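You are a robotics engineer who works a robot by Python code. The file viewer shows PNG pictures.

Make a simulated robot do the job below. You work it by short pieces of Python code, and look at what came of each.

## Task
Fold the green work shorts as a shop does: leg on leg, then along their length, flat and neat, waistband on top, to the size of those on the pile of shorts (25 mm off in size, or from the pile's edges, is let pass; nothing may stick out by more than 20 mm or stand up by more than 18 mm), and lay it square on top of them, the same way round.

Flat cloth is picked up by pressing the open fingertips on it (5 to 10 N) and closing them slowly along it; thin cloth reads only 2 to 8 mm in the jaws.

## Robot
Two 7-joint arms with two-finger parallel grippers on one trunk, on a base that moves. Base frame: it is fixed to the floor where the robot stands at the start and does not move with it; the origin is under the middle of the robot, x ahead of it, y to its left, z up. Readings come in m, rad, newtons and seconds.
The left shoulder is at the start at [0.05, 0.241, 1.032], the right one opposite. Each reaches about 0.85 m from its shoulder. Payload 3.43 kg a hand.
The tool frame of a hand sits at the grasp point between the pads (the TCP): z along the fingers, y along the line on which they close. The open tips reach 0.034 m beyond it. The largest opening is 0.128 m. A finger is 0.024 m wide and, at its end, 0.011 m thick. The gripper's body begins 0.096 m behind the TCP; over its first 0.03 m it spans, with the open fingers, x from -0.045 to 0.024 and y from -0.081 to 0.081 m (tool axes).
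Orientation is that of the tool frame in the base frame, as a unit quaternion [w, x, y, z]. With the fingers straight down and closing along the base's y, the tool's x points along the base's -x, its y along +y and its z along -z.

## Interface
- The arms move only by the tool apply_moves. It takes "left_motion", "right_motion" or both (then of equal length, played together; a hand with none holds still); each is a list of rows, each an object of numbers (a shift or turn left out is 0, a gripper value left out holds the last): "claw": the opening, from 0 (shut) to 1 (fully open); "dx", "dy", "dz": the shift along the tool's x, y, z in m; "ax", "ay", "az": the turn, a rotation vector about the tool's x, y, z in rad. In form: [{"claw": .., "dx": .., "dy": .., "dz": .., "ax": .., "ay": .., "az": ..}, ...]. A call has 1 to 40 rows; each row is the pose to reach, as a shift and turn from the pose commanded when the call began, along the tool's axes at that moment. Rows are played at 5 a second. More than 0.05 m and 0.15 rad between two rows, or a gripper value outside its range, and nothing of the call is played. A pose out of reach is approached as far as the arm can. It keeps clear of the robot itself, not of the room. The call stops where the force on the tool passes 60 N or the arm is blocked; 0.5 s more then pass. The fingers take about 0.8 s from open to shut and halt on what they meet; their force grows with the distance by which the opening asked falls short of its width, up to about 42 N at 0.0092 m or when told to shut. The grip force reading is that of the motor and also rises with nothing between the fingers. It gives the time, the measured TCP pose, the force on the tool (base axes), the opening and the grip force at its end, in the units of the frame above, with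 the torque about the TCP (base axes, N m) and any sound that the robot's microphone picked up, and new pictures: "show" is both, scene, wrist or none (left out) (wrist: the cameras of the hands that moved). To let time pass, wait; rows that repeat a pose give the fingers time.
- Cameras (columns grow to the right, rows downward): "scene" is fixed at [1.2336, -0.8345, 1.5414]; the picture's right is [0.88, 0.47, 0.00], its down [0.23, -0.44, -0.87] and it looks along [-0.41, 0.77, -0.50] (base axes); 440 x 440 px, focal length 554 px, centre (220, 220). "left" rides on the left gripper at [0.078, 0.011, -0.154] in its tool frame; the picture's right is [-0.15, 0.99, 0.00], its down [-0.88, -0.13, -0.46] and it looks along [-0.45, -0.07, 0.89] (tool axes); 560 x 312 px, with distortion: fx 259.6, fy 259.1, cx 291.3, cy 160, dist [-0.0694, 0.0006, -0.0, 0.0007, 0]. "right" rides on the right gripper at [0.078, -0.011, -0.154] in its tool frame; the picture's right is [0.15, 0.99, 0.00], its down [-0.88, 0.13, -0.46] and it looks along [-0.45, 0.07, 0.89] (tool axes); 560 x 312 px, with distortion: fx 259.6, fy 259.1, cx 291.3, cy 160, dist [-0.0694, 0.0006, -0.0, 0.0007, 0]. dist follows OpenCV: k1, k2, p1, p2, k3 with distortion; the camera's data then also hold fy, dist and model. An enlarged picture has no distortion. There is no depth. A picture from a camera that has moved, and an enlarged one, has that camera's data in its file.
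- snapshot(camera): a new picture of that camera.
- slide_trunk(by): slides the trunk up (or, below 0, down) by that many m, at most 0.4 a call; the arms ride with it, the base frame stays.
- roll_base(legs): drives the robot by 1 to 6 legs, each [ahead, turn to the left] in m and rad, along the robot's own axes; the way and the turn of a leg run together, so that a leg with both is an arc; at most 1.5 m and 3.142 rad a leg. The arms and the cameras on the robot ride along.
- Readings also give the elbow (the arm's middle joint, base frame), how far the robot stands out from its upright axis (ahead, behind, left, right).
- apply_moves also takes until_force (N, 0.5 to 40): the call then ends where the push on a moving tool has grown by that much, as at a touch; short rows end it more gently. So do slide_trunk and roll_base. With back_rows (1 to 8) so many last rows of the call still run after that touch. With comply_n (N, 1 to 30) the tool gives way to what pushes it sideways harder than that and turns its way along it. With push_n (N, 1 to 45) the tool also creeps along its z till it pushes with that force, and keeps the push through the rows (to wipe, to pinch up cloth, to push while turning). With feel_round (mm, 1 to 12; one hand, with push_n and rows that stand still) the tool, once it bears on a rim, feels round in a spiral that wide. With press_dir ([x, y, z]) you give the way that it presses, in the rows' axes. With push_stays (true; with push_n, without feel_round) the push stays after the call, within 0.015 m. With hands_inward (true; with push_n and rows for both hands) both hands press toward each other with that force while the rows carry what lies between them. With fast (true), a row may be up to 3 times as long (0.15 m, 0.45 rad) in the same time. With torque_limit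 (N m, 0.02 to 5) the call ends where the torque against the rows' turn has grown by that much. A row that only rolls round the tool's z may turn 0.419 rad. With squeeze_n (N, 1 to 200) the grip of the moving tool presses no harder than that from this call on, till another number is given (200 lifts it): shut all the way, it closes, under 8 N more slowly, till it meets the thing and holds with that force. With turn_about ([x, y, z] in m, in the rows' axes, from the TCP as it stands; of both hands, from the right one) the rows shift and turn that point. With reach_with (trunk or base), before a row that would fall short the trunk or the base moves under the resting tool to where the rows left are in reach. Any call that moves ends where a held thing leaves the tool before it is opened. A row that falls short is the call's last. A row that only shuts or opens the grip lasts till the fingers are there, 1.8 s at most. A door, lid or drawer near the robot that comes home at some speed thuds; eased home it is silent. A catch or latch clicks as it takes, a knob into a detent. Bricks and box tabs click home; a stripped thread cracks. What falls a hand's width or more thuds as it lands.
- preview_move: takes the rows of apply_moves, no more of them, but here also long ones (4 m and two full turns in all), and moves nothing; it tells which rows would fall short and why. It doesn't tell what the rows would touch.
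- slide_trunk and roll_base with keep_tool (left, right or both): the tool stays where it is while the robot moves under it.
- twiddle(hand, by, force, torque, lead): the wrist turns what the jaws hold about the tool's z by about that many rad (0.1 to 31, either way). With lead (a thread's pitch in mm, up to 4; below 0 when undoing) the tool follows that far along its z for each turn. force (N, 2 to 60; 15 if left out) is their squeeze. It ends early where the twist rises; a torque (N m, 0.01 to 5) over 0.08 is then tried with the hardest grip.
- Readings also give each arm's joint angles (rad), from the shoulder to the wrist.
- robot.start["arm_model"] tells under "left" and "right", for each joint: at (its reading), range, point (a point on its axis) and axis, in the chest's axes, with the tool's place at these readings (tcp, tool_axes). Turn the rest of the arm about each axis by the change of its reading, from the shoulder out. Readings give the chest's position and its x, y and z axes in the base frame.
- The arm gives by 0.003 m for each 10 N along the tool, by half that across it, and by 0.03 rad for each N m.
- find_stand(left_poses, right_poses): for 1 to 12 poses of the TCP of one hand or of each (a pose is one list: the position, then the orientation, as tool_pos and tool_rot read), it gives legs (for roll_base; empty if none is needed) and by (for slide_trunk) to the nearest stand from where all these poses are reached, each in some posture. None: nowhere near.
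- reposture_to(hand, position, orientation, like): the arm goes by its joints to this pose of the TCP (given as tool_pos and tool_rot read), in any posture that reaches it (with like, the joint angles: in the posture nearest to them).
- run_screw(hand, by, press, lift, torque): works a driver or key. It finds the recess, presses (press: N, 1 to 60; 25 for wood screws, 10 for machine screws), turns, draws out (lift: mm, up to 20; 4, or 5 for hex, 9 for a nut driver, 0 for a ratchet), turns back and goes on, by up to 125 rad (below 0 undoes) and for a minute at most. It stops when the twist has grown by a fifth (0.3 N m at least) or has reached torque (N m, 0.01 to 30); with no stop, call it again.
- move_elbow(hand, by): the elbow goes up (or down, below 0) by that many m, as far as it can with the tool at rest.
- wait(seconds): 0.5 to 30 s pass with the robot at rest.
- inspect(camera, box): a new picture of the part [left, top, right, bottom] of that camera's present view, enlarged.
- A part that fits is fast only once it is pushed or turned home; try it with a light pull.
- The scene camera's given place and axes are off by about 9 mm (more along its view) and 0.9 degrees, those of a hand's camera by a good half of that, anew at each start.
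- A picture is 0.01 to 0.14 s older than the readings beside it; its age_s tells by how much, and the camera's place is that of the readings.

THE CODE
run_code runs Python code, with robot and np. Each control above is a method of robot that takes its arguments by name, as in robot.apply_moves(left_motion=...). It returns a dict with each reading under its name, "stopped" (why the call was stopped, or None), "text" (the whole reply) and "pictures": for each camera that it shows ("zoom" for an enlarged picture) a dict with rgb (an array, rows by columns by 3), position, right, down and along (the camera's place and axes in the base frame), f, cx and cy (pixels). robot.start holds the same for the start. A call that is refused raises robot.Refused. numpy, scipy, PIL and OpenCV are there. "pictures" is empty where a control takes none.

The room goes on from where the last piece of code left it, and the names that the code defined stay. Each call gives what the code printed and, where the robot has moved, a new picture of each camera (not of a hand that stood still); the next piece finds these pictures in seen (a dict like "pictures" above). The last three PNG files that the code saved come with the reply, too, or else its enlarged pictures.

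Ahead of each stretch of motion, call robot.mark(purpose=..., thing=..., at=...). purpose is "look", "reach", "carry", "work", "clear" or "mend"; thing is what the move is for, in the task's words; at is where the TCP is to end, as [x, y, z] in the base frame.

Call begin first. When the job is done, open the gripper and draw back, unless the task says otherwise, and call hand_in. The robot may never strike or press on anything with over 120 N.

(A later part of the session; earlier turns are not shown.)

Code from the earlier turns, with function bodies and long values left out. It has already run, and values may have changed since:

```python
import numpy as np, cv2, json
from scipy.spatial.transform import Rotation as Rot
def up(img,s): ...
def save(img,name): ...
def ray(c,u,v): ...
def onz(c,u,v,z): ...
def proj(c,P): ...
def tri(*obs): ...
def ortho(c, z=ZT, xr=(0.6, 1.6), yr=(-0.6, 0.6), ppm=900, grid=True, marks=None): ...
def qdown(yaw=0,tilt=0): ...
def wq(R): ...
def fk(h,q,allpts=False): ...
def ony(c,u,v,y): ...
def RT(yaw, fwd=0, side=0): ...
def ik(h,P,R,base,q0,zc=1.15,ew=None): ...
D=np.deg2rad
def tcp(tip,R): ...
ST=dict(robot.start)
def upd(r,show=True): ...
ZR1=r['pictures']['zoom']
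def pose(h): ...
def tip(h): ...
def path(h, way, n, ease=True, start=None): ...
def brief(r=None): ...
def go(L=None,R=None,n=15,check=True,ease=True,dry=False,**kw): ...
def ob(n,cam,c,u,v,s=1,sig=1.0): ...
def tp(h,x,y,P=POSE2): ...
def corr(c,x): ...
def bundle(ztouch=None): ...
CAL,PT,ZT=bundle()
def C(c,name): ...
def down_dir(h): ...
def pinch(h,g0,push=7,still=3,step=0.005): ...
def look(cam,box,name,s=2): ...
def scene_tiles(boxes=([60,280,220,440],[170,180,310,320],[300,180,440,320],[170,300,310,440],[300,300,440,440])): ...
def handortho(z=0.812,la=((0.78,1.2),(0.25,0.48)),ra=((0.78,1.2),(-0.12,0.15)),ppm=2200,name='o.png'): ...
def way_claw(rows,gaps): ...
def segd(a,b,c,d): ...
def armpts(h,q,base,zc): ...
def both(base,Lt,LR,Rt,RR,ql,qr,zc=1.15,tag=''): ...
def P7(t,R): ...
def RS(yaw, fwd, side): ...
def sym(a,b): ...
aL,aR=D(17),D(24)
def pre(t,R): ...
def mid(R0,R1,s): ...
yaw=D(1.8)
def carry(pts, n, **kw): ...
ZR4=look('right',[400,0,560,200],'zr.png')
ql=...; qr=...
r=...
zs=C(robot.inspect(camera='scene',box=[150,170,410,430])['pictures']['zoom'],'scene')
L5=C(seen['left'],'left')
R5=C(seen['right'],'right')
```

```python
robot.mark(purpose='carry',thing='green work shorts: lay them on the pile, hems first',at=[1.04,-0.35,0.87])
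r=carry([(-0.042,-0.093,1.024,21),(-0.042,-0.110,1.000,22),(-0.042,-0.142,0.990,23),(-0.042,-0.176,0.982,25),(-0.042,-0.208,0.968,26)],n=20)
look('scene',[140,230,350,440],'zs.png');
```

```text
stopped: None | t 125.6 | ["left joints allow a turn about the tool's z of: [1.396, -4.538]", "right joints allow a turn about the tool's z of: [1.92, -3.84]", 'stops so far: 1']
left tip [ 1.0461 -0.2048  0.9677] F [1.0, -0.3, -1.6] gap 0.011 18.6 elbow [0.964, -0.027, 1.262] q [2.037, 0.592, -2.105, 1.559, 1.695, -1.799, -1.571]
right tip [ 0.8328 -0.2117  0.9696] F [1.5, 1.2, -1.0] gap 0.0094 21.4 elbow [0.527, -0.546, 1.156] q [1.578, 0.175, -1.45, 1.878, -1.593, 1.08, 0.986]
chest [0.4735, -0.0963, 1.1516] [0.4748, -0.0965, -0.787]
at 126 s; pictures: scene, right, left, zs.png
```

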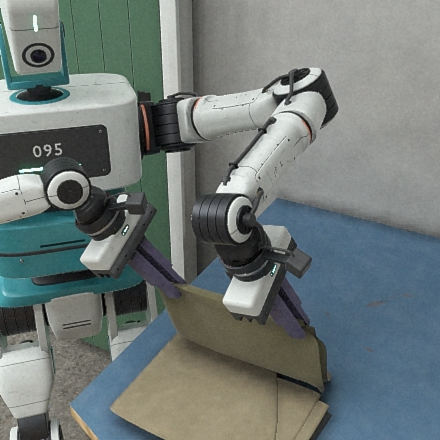

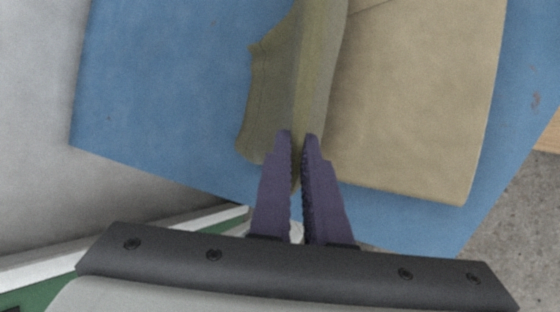

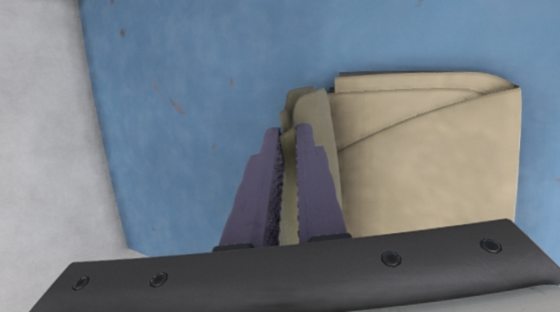

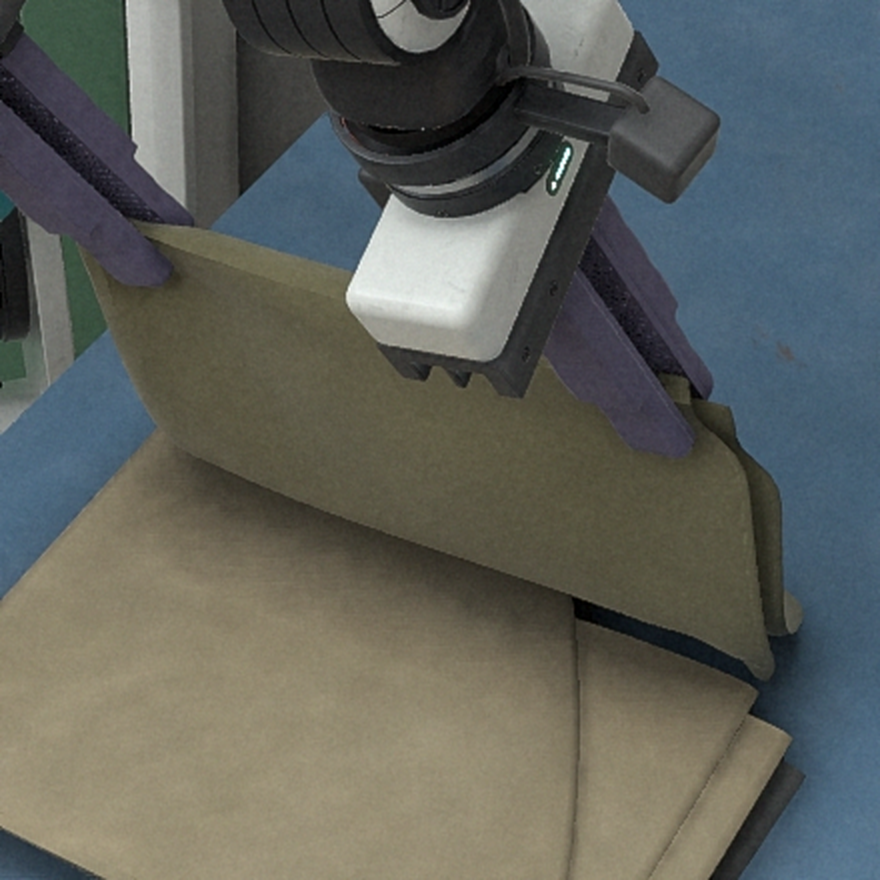

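```python
r=carry([(-0.042,-0.247,0.933,28),(-0.042,-0.287,0.894,29),(-0.042,-0.325,0.858,30)],n=16)
look('scene',[140,230,350,440],'zs.png');
def pile_marks(): return [[PT[k][:2] for k in ('P1','P2')],[PT[k][:2] for k in ('P1','P3','P4','P6')]]
Lc=C(robot.snapshot(camera='left')['pictures']['left'],'left');Rc=C(robot.snapshot(camera='right')['pictures']['right'],'right')
a=ortho([Lc],z=0.833,xr=(0.74,1.16),yr=(-0.46,-0.02),ppm=1500,marks=pile_marks());b_=ortho([Rc],z=0.833,xr=(0.74,1.16),yr=(-0.46,-0.02),ppm=1500,marks=pile_marks())
save(np.hstack([a,b_]),'o.png')
```

```text
stopped: None | t 129.4 | ["left joints allow a turn about the tool's z of: [1.222, -4.712]", "right joints allow a turn about the tool's z of: [3.84, -3.491]", 'stops so far: 1']
left tip [ 1.0454 -0.3218  0.8587] F [-0.2, 0.7, -2.4] gap 0.0108 20.6 elbow [0.911, -0.171, 1.169] q [1.663, 0.119, -2.112, 0.848, 1.651, -1.726, -1.728]
right tip [ 0.8328 -0.3272  0.8591] F [0.5, 1.6, 0.3] gap 0.0094 21.7 elbow [0.453, -0.579, 1.077] q [1.311, 0.429, -1.499, 1.724, -1.524, 0.963, 0.483]
chest [0.4733, -0.0962, 1.1509] [0.4748, -0.0965, -0.787]
at 129 s; pictures: scene, right, left, zs.png, o.png
```

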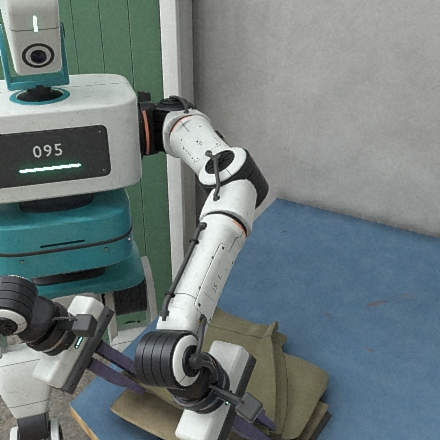

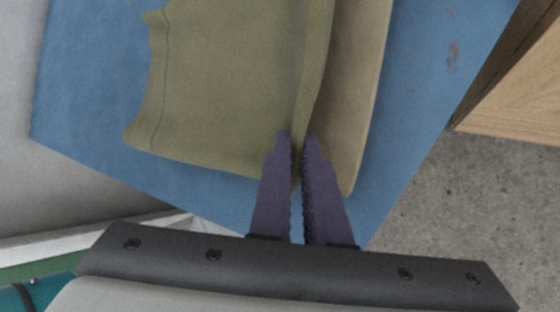

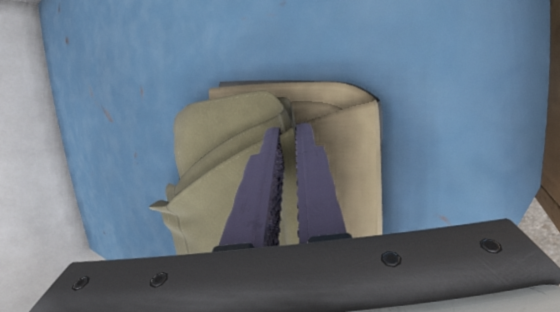

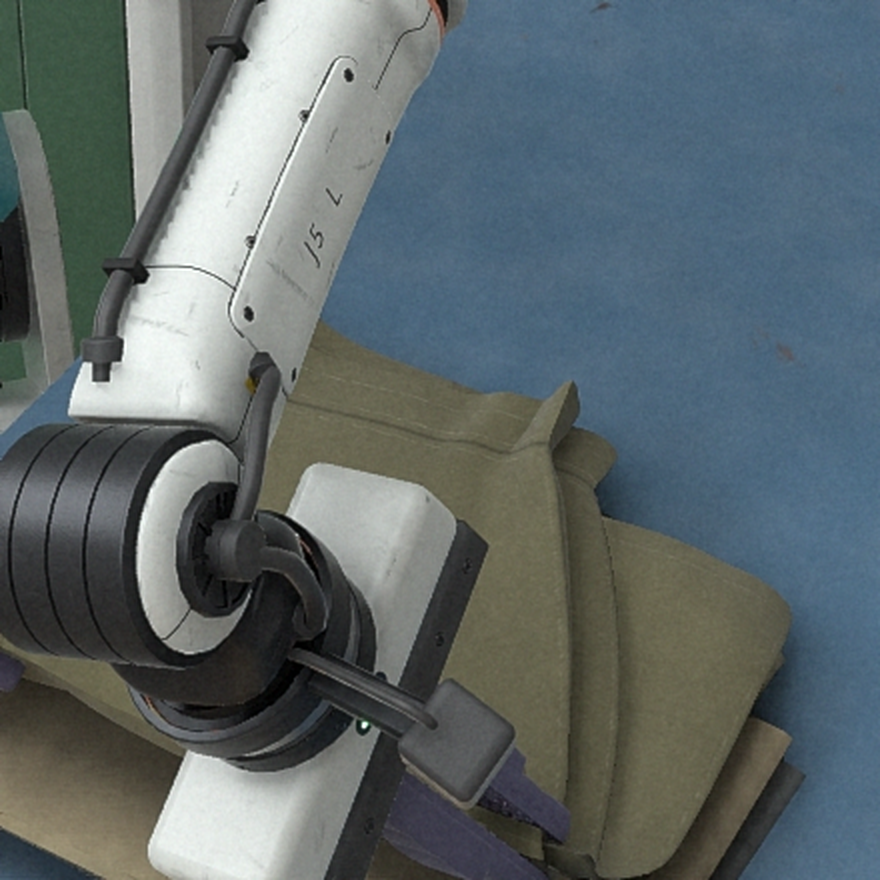

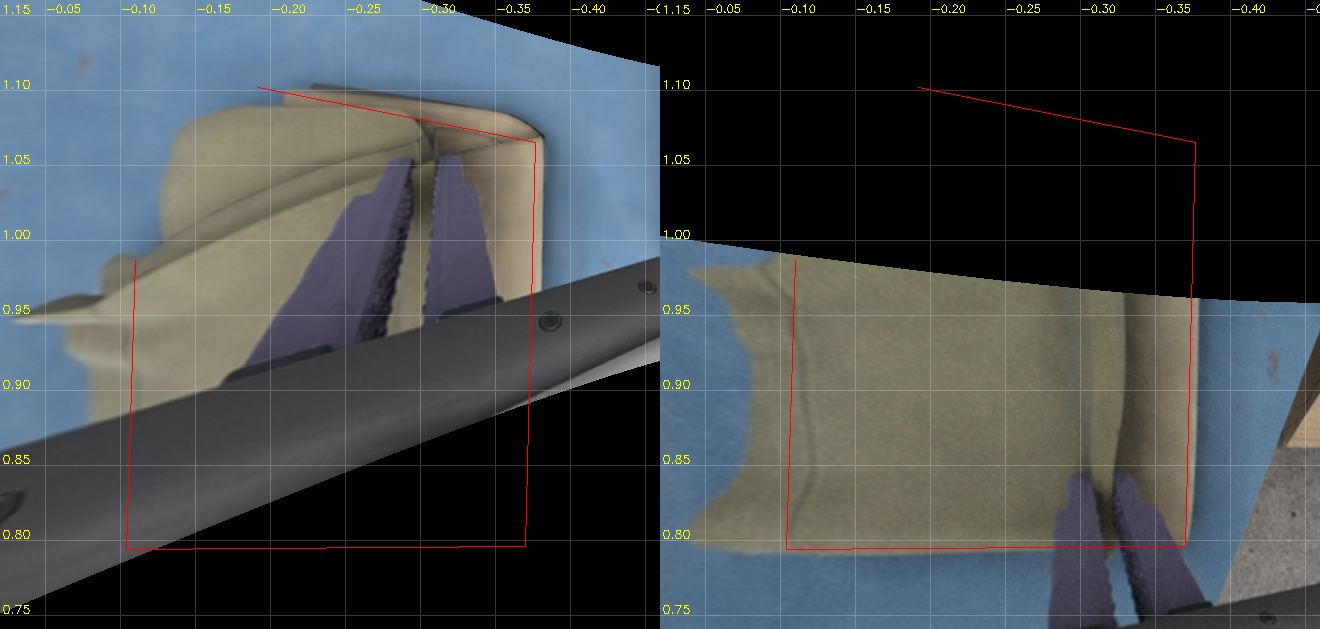

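```python
r=carry([(-0.041,-0.353,0.848,31)],n=6)
robot.mark(purpose='clear',thing='green work shorts: let go on the pile',at=[1.03,-0.39,0.94])
tl,tr=tip('left'),tip('right');Rl,Rr=pose('left')[1],pose('right')[1]
def rel(t,R): return [(t+[0,-0.006,0.004],R,0.028),(t+[0,-0.018,0.013],R,0.04),(t+[-0.002,-0.034,0.035],R,0.04),(t+[-0.004,-0.036,0.07],R,0.04)]
r=go(L=rel(tl,Rl),R=rel(tr,Rr),n=14,squeeze_n=200)
def pile_views(z=0.838):
    Lc=C(robot.snapshot(camera='left')['pictures']['left'],'left');Rc=C(robot.snapshot(camera='right')['pictures']['right'],'right')
    a=ortho([Lc],z=z,xr=(0.74,1.16),yr=(-0.46,-0.02),ppm=1500,marks=pile_marks());b_=ortho([Rc],z=z,xr=(0.74,1.16),yr=(-0.46,-0.02),ppm=1500,marks=pile_marks())
    save(np.hstack([a,b_]),'o.png');return Lc,Rc
pile_views();look('scene',[90,200,330,440],'zs.png');
```

```text
stopped: None | t 131.1 | ["left joints allow a turn about the tool's z of: [1.047, -4.887]", "right joints allow a turn about the tool's z of: [3.665, -3.316]", 'stops so far: 1']
left tip [ 1.0474 -0.3484  0.8482] F [-0.4, 0.6, 0.8] gap 0.0109 20.9 elbow [0.87, -0.209, 1.136] q [1.555, -0.061, -2.115, 0.473, 1.628, -1.752, -1.906]
right tip [ 0.8336 -0.3562  0.8498] F [3.2, 3.1, 1.1] gap 0.0094 21.8 elbow [0.443, -0.581, 1.072] q [1.285, 0.459, -1.48, 1.653, -1.464, 0.983, 0.358]
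chest [0.4733, -0.096, 1.1509] [0.4748, -0.0965, -0.787]
PREVIEW: left hand would fall short: row 7, 8, 9, 10, 11, 12, 13, 14 (row 7: the arm is stretched; short by 0.008 m and 0.0 rad; no clear posture reaches the last pose from here; it does with the base 0.1 m ahead and 0.0 to the left; it does with the tool turned by [-0.175, -0.14, -0.14] rad about the base axes; with reach_with the robot looks for a place from which the rows are in reach)
at 131 s; pictures: scene, right, left, o.png, zs.png
```

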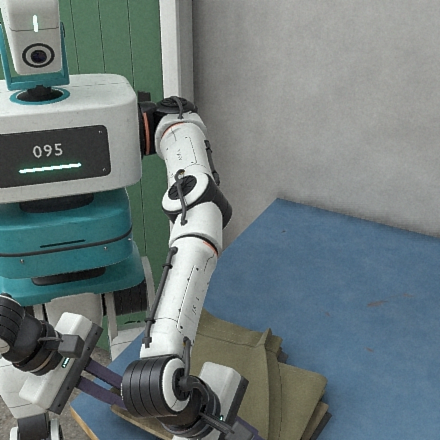

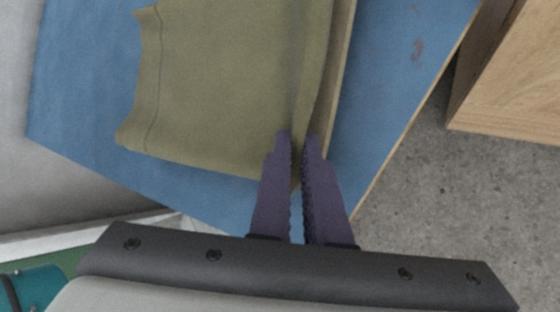

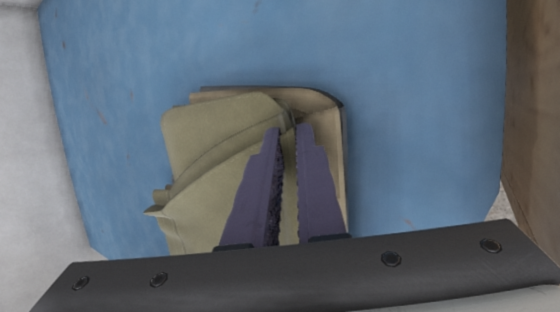

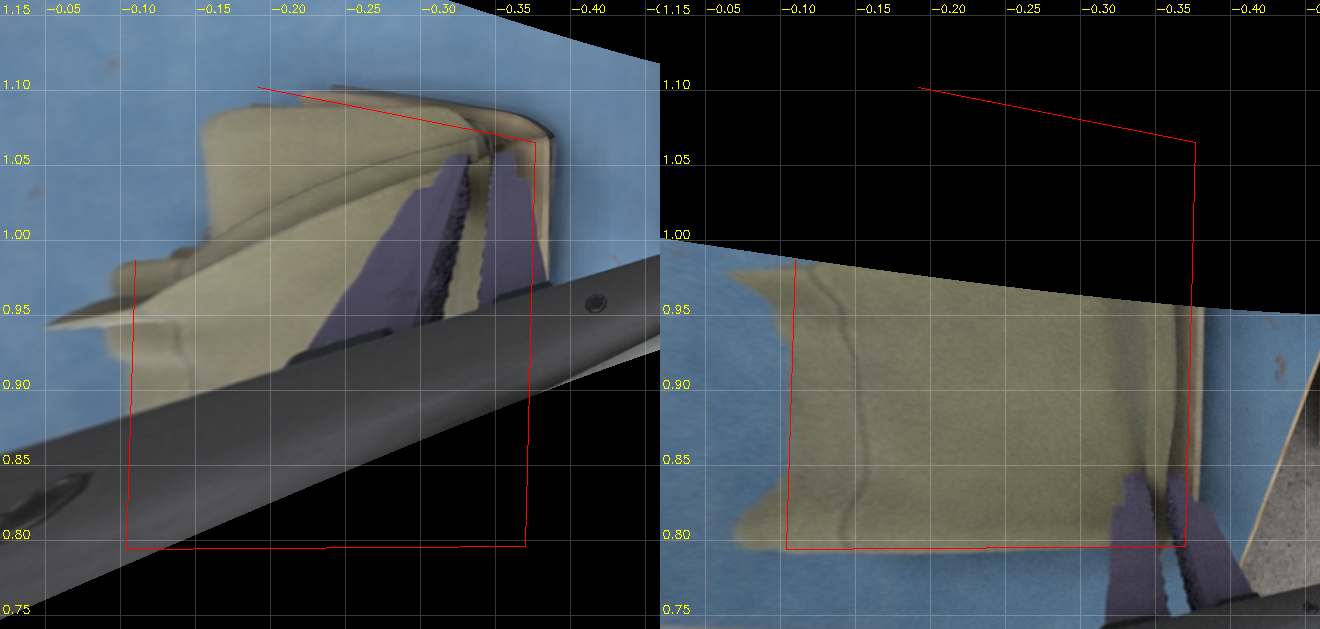

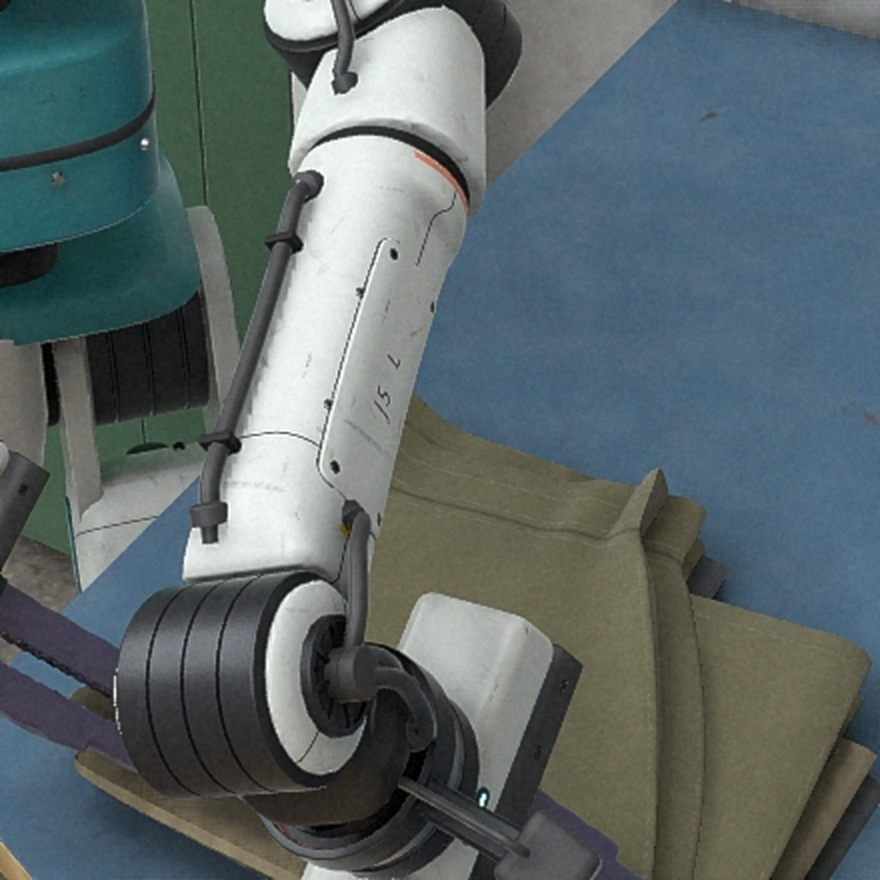

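```python
robot.mark(purpose='clear',thing='green work shorts: let go on the pile',at=[1.03,-0.37,0.96])
def rel(t,a): return [(t+d,Rot.from_euler('z',yaw)*RS(D(180),a,D(s)),g) for d,s,g in [([0,-0.005,0.003],31,0.028),([0,-0.015,0.012],28,0.04),([-0.003,-0.027,0.036],23,0.04),([-0.006,-0.022,0.08],14,0.04)]]
r=go(L=rel(tl,aL),R=rel(tr,aR),n=16,squeeze_n=200)
pile_views();look('scene',[90,200,330,440],'zs.png');
```

```text
stopped: None | t 134.8 | ["left joints allow a turn about the tool's z of: [1.222, -4.712]", "right joints allow a turn about the tool's z of: [2.443, -3.491]", 'stops so far: 1']
left tip [ 1.0415 -0.3718  0.9277] F [2.0, 0.9, -1.2] gap 0.04 0.0 elbow [0.924, -0.142, 1.226] q [1.84, 0.216, -2.033, 1.019, 1.707, -1.611, -1.623]
right tip [ 0.8281 -0.3794  0.9294] F [2.4, 0.5, 0.3] gap 0.0397 0.0 elbow [0.456, -0.587, 1.1491] q [1.55, 0.44, -1.499, 1.805, -1.593, 1.15, 0.595]
chest [0.4735, -0.0964, 1.1531] [0.4748, -0.0965, -0.787]
at 135 s; pictures: scene, right, left, o.png, zs.png
```

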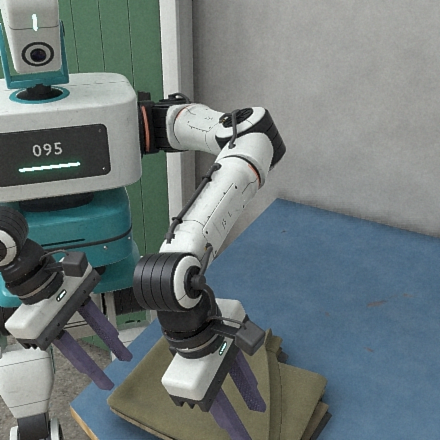

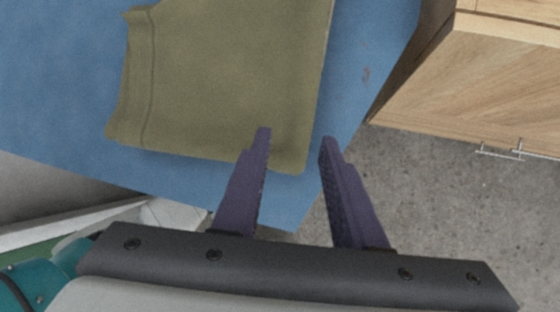

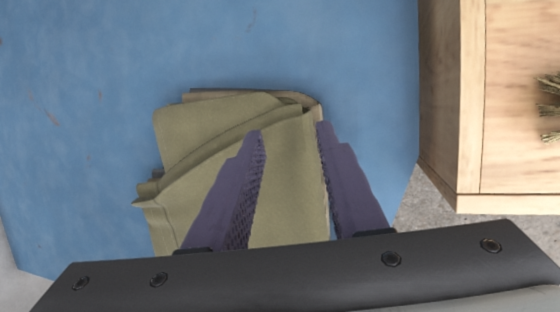

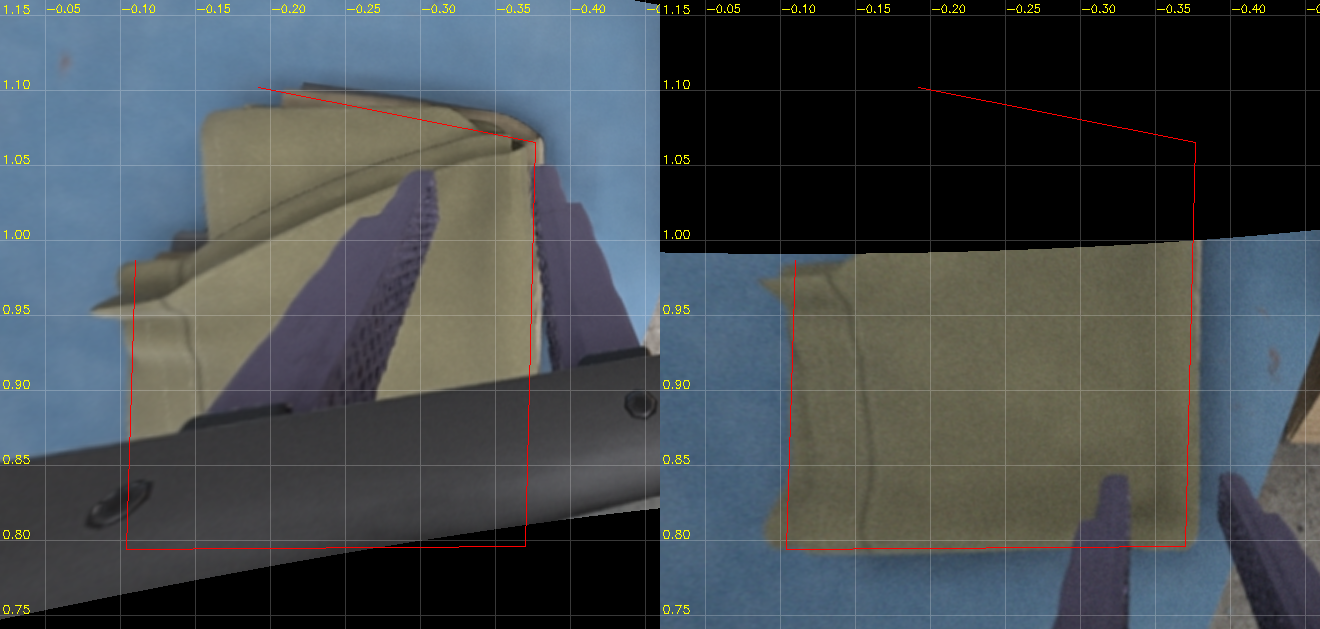

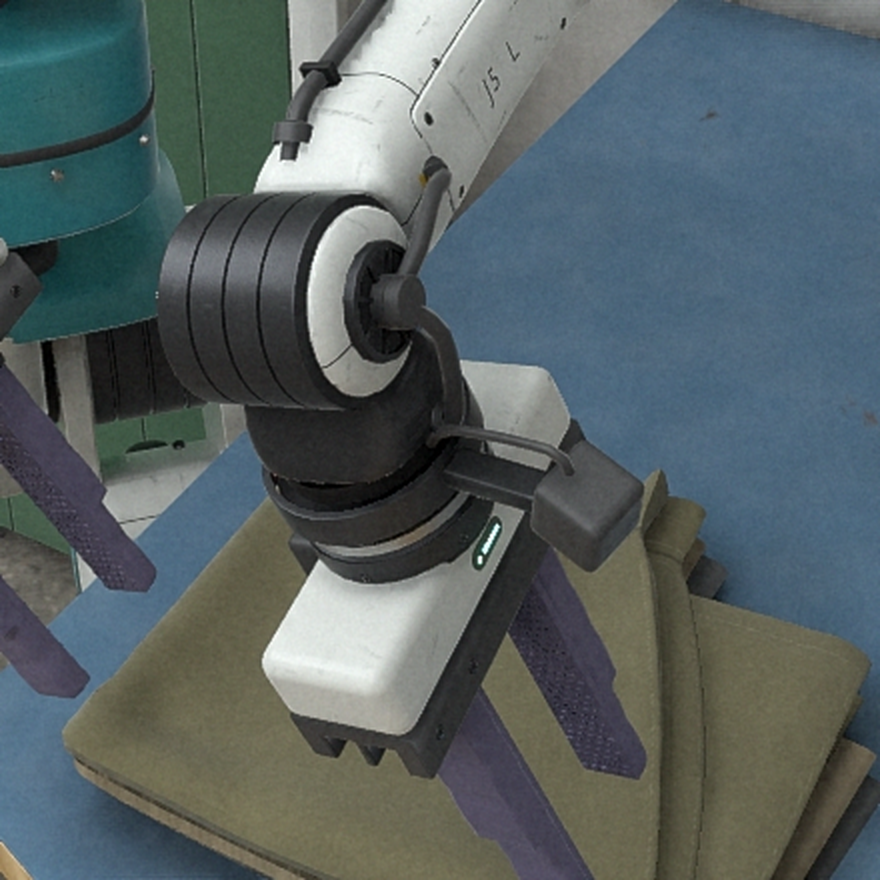

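```python
ZL6=C(look('left',[120,80,340,235],'zl.png',2.4),'left');ZR6=C(look('right',[90,0,350,185],'zr.png',2.4),'right');ZS6=C(look('scene',[245,315,335,405],'zs.png',2),'scene')
```

```text
at 135 s; pictures: zl.png, zr.png, zs.png
```

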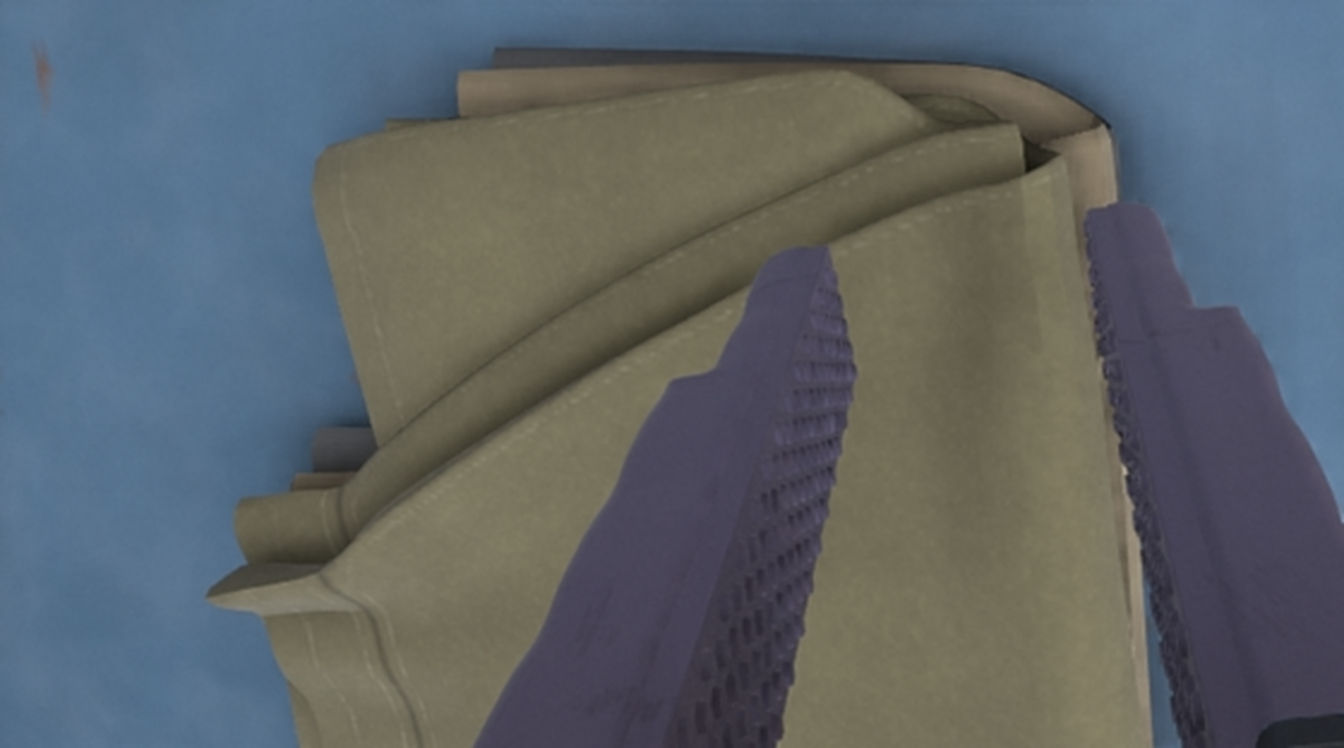

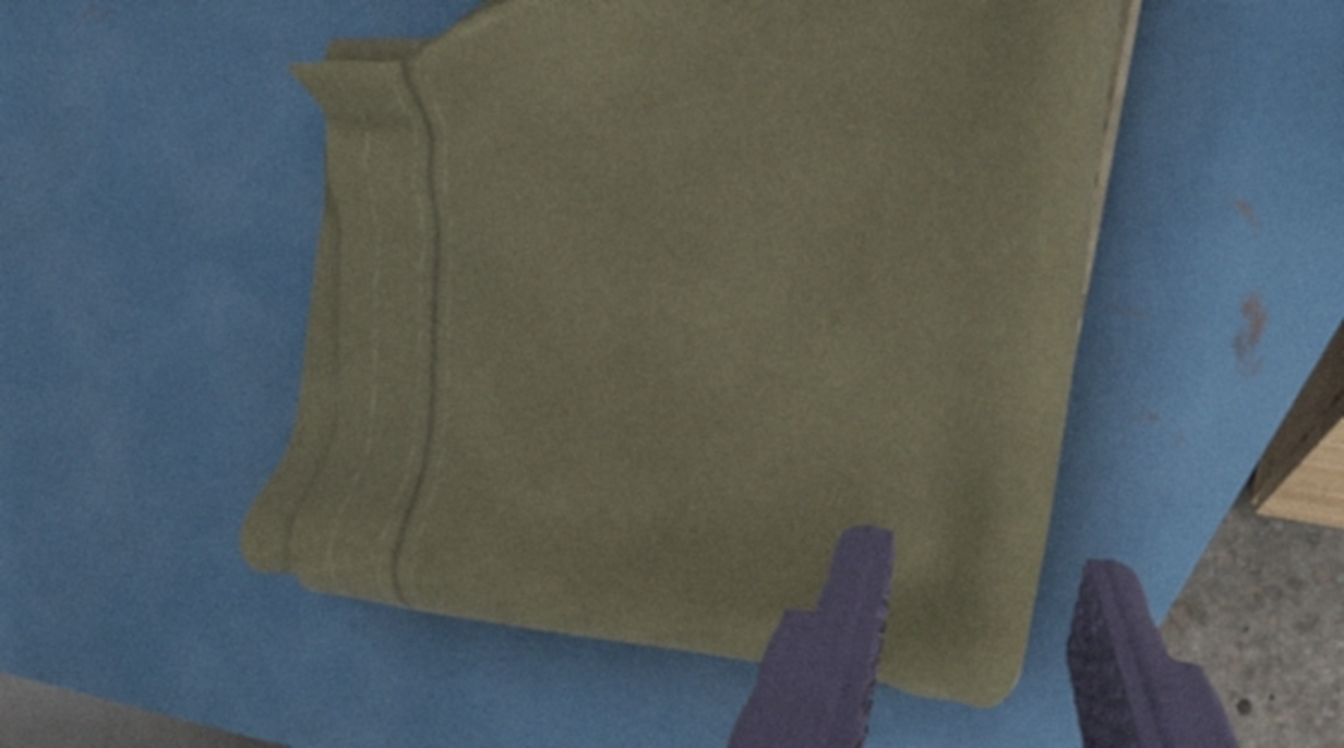

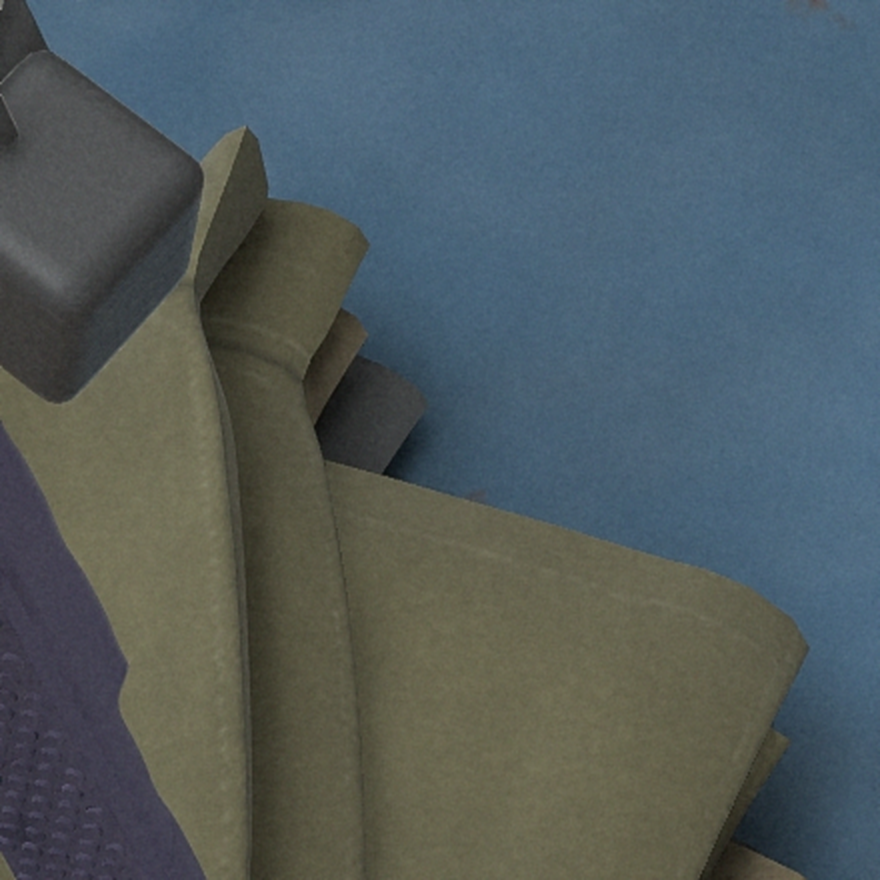

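```python
def T(n,*a):
    p,e=tri(*[(c,u/s,v/s) for c,u,v,s in a]);print(n,p.round(4),np.round(e,4));return p
T('corner top',(ZL6,206,598,2.4),(ZR6,290,65,2.4),(ZS6,246,126,2))
T('corner top LR',(ZL6,206,598,2.4),(ZR6,290,65,2.4))
T('corner base',(ZL6,262,616,2.4),(ZR6,326,120,2.4))
T('seam at band',(ZL6,322,573,2.4),(ZR6,407,62,2.4),(ZS6,190,278,2))
T('valley at band seam',(ZL6,364,610,2.4),(ZR6,430,130,2.4))
T('lower waist corner',(ZL6,240,500,2.4),(ZS6,368,243,2),(ZR6,332,40,2.4))
T('pile corner',(ZL6,293,475,2.4),(ZS6,367,333,2))
T('hem corner',(ZL6,328,148,2.4),(ZS6,808,648,2))
T('hem corner 2',(ZL6,388,120,2.4),(ZS6,789,742,2))
zs=C(robot.inspect(camera='scene',box=[90,200,330,440])['pictures']['zoom'],'scene')
T('fold near',(ZR6,1008,698,2.4),(zs,63,738,2))
look('scene',[95,330,205,440],'zs.png');
```

```text
corner top [ 0.9614 -0.1116  0.8626] [0.0008 0.0009 0.0008]
corner top LR [ 0.9618 -0.111   0.8617] [0.0007 0.0007]
corner base [ 0.9508 -0.1139  0.8483] [0.0002 0.0002]
seam at band [ 0.9673 -0.1508  0.8585] [0.0009 0.0011 0.0016]
valley at band seam [ 0.952  -0.151   0.8454] [0.0009 0.0009]
lower waist corner [ 0.9834 -0.101   0.8364] [0.0006 0.0009 0.0006]
pile corner [ 0.9917 -0.1243  0.8364] [0.0003 0.0003]
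hem corner [ 1.0862 -0.155   0.8301] [0.0002 0.0002]
hem corner 2 [ 1.0911 -0.1821  0.8353] [0.0001 0.0001]
fold near [ 0.799  -0.3786  0.8542] [0.0002 0.0002]
at 135 s; pictures: zs.png
```

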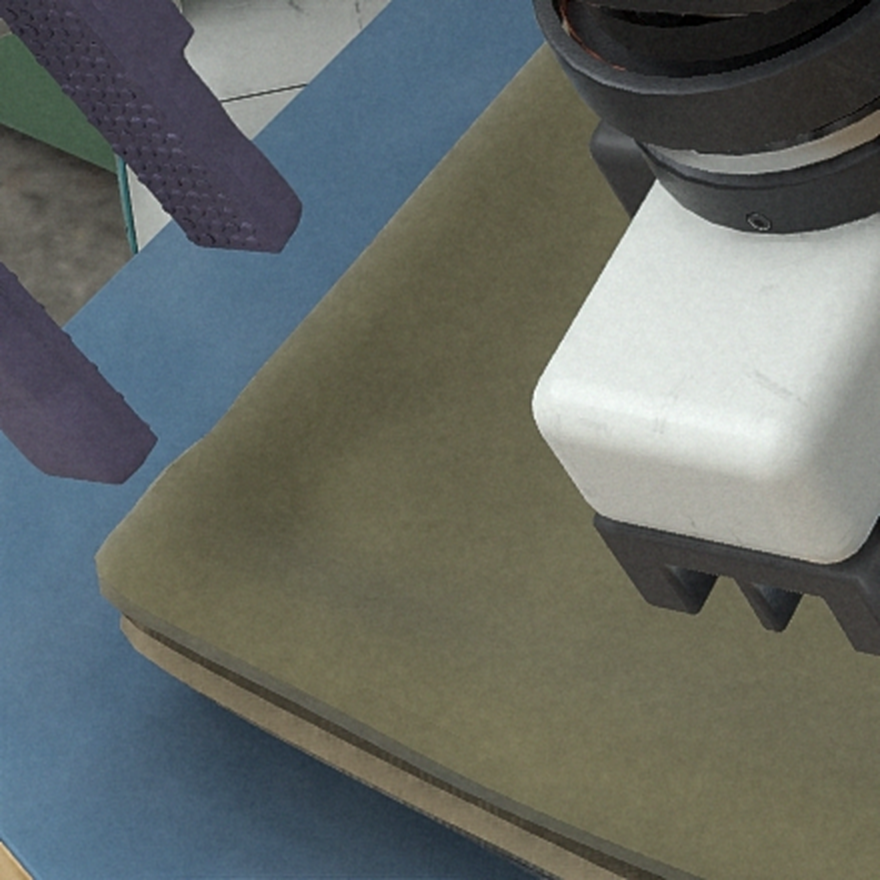

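```python
robot.mark(purpose='mend',thing='green work shorts: waistband corner that stands up',at=[0.955,-0.04,0.92])
Rv=RT(D(-90),0,D(-28));R0l=pose('left')[1]
r=go(L=[((1.01,-0.22,0.935),mid(R0l,Rv,0.5),0.055),((0.955,-0.055,0.89),Rv,0.07)],n=18)
if r is not None:
    ZL7=C(look('left',[215,130,375,220],'zl.png',2.4),'left');ZL7b=C(look('left',[130,100,470,290],'zl2.png',2.4),'left');ZS7=C(look('scene',[100,210,330,440],'zs.png',2.4),'scene')
```

```text
stopped: None | t 138.9 | ["left joints allow a turn about the tool's z of: [2.443, -3.491]", 'stops so far: 1']
left tip [ 0.9565 -0.0546  0.8911] F [1.4, 0.7, -0.8] gap 0.069 0.0 elbow [0.791, 0.316, 1.072] q [2.082, 2.119, -1.979, 2.323, 1.655, -1.351, -0.541]
right tip [ 0.8281 -0.3796  0.9294] F [1.9, 0.7, 0.1] gap 0.0397 0.0 elbow [0.456, -0.587, 1.147] q [1.553, 0.442, -1.496, 1.805, -1.588, 1.154, 0.593]
chest [0.4735, -0.0965, 1.1508] [0.4748, -0.0965, -0.787]
at 139 s; pictures: scene, left, zl.png, zl2.png, zs.png
```

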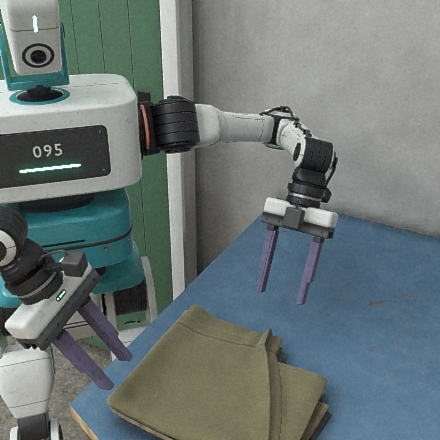

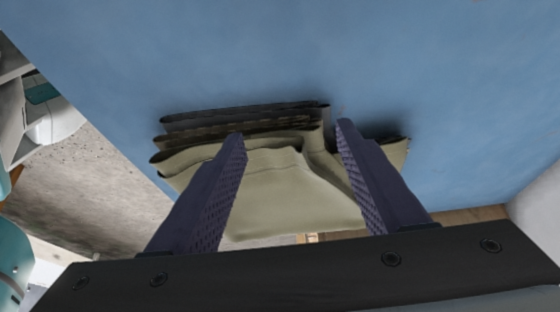

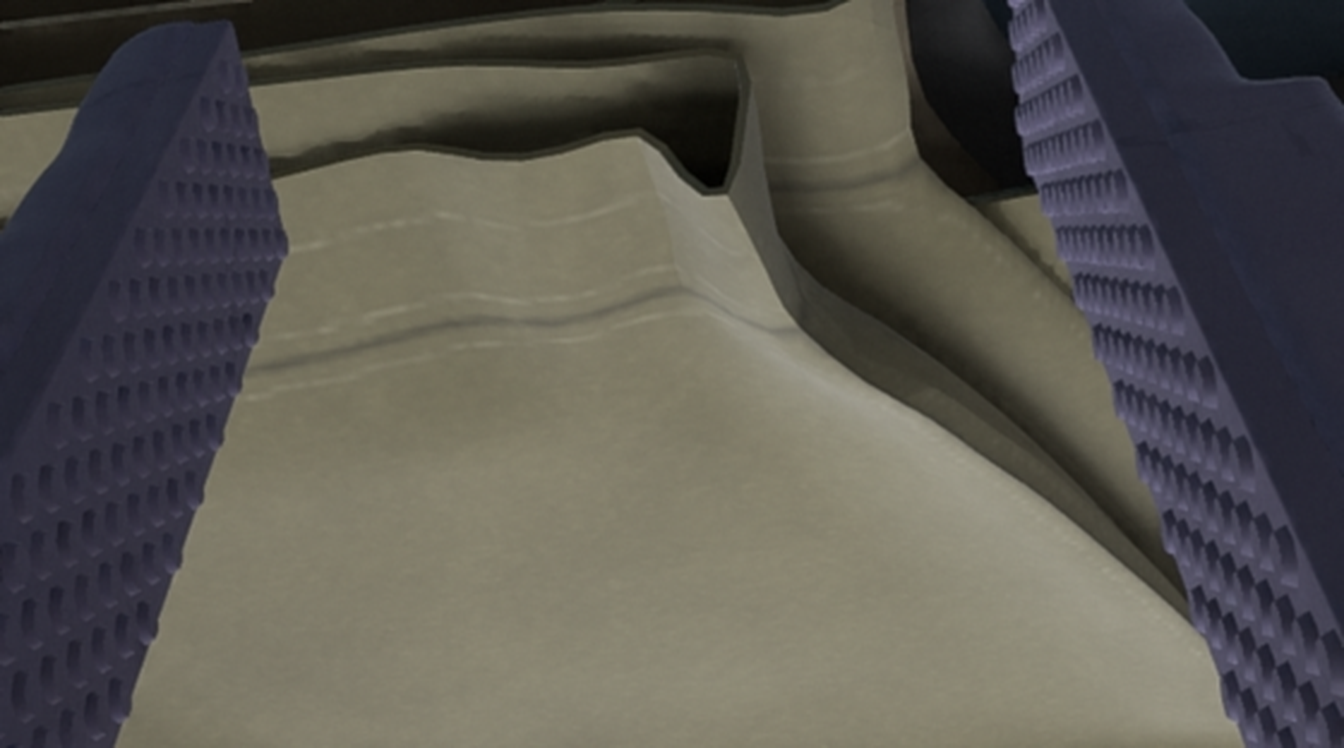

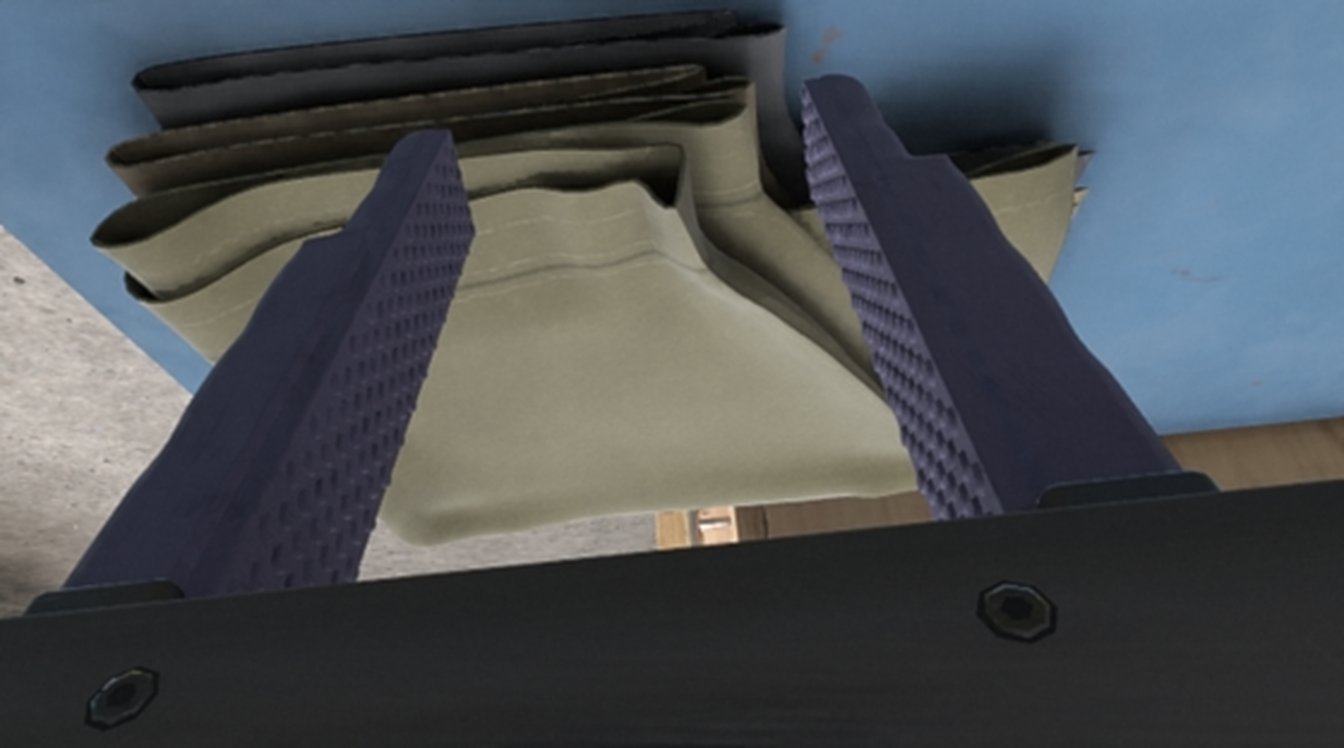

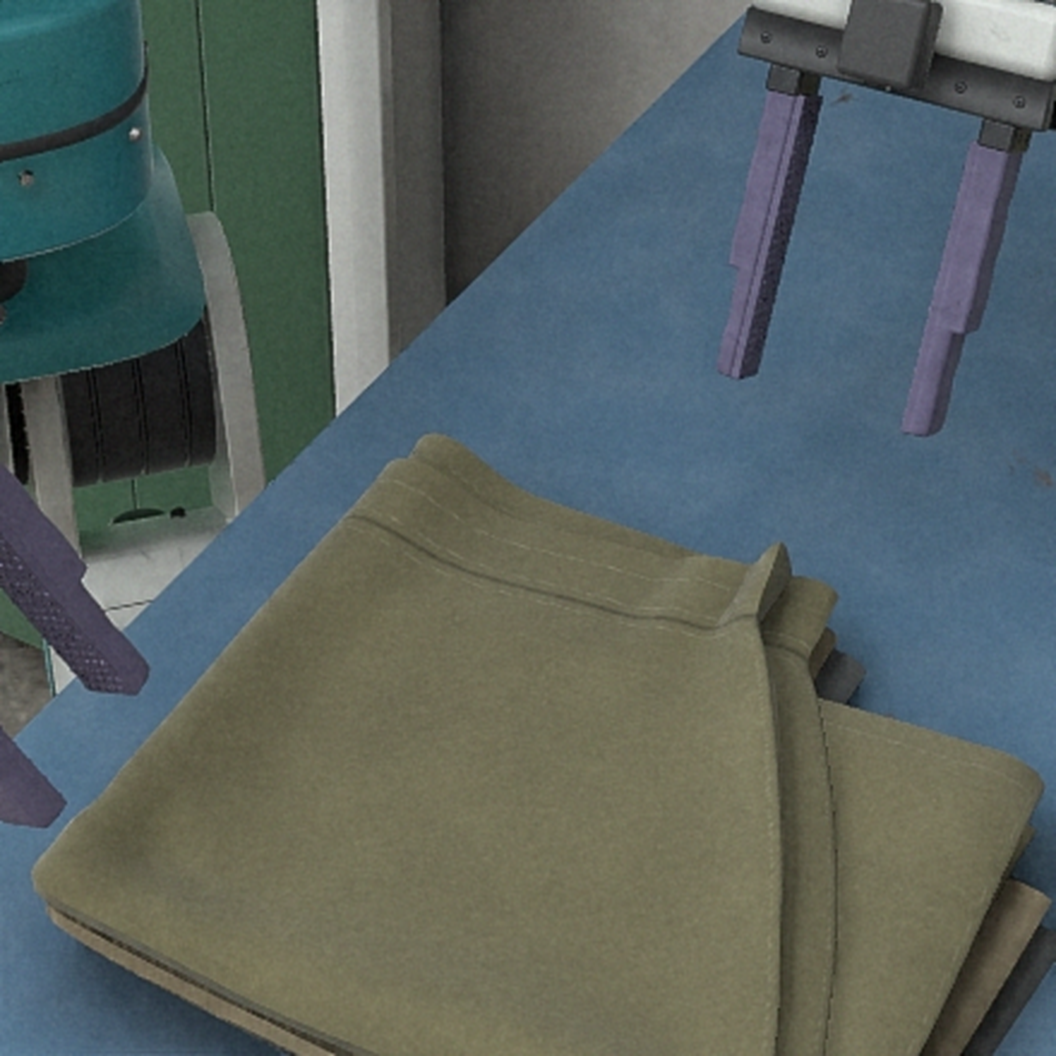

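```python
def rect_y(c,y,xr,zr,ppm):
    W=int((xr[1]-xr[0])*ppm);H=int((zr[1]-zr[0])*ppm)
    X,Zz=np.meshgrid(xr[0]+(np.arange(W)+.5)/ppm,zr[1]-(np.arange(H)+.5)/ppm)
    uv=proj(c,np.stack([X.ravel(),np.full(X.size,y),Zz.ravel()],-1)).reshape(H,W,2).astype(np.float32)-.5
    im=cv2.remap(np.ascontiguousarray(c['rgb']),uv[...,0],uv[...,1],cv2.INTER_CUBIC)
    im=np.clip(255*(im/255.)**0.75,0,255).astype(np.uint8);o2=im.copy()
    for z in np.arange(np.ceil(zr[0]*100)/100,zr[1],0.01):
        v=int(round((zr[1]-z)*ppm));cv2.line(o2,(0,v),(W,v),(255,255,255),1)
    for x in np.arange(np.ceil(xr[0]*50)/50,xr[1],0.02):
        u=int(round((x-xr[0])*ppm));cv2.line(o2,(u,0),(u,H),(255,255,255),1)
    im=cv2.addWeighted(im,.8,o2,.2,0)
    for z in np.arange(np.ceil(zr[0]*100)/100,zr[1],0.01): cv2.putText(im,f'{z:.2f}',(2,int(round((zr[1]-z)*ppm))-2),0,.45,(255,255,0),1)
    for x in np.arange(np.ceil(xr[0]*50)/50,xr[1],0.02): cv2.putText(im,f'{x:.2f}',(int(round((x-xr[0])*ppm))+2,12),0,.45,(255,255,0),1)
    return im
ZL7c=C(robot.inspect(camera='left',box=[140,95,340,200])['pictures']['zoom'],'left')
save(rect_y(ZL7c,-0.107,(0.77,1.02),(0.79,0.885),5500),'prof.png')
T('corner top',(ZL7,718,192,2.4),(ZS7,781,542,2.4),(ZR6,290,65,2.4),(ZL6,206,598,2.4))
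T('inner crease',(ZL7,742,55,2.4),(ZS7,792,580,2.4),(ZL6,247,566,2.4))
T('valley',(ZL7,642,135,2.4),(ZR6,326,120,2.4),(ZL6,262,616,2.4))
T('lower corner',(ZL7b,753,83,2.4),(ZS7,838,596,2.4))
T('near teardrop inner',(ZL7b,115,249,2.4),(ZS7,432,434,2.4),(ZR6,241,540,2.4))
T('near teardrop outer',(ZL7b,165,300,2.4),(ZS7,400,459,2.4),(ZR6,288,548,2.4))
T('fold near top',(ZL7b,425,546,2.4),(ZS7,45,858,2.4))
T('band seam mid',(ZL7,480,318,2.4),(ZS7,690,613,2.4))
```

```text
corner top [ 0.961  -0.1108  0.8617] [0.001  0.0006 0.0011 0.001 ]
inner crease [ 0.9651 -0.1076  0.8432] [0.0002 0.0011 0.0011]
valley [ 0.9508 -0.1141  0.8484] [0.0001 0.0002 0.0002]
lower corner [ 0.9839 -0.0986  0.8331] [0.0023 0.0023]
near teardrop inner [ 0.8028 -0.1074  0.854 ] [0.0011 0.0027 0.0021]
near teardrop outer [ 0.8032 -0.1317  0.8576] [0.0027 0.0043 0.0026]
fold near top [ 0.8036 -0.3741  0.8579] [0.0035 0.0035]
band seam mid [ 0.9307 -0.1473  0.8475] [0.008 0.008]
at 139 s; pictures: prof.png
```

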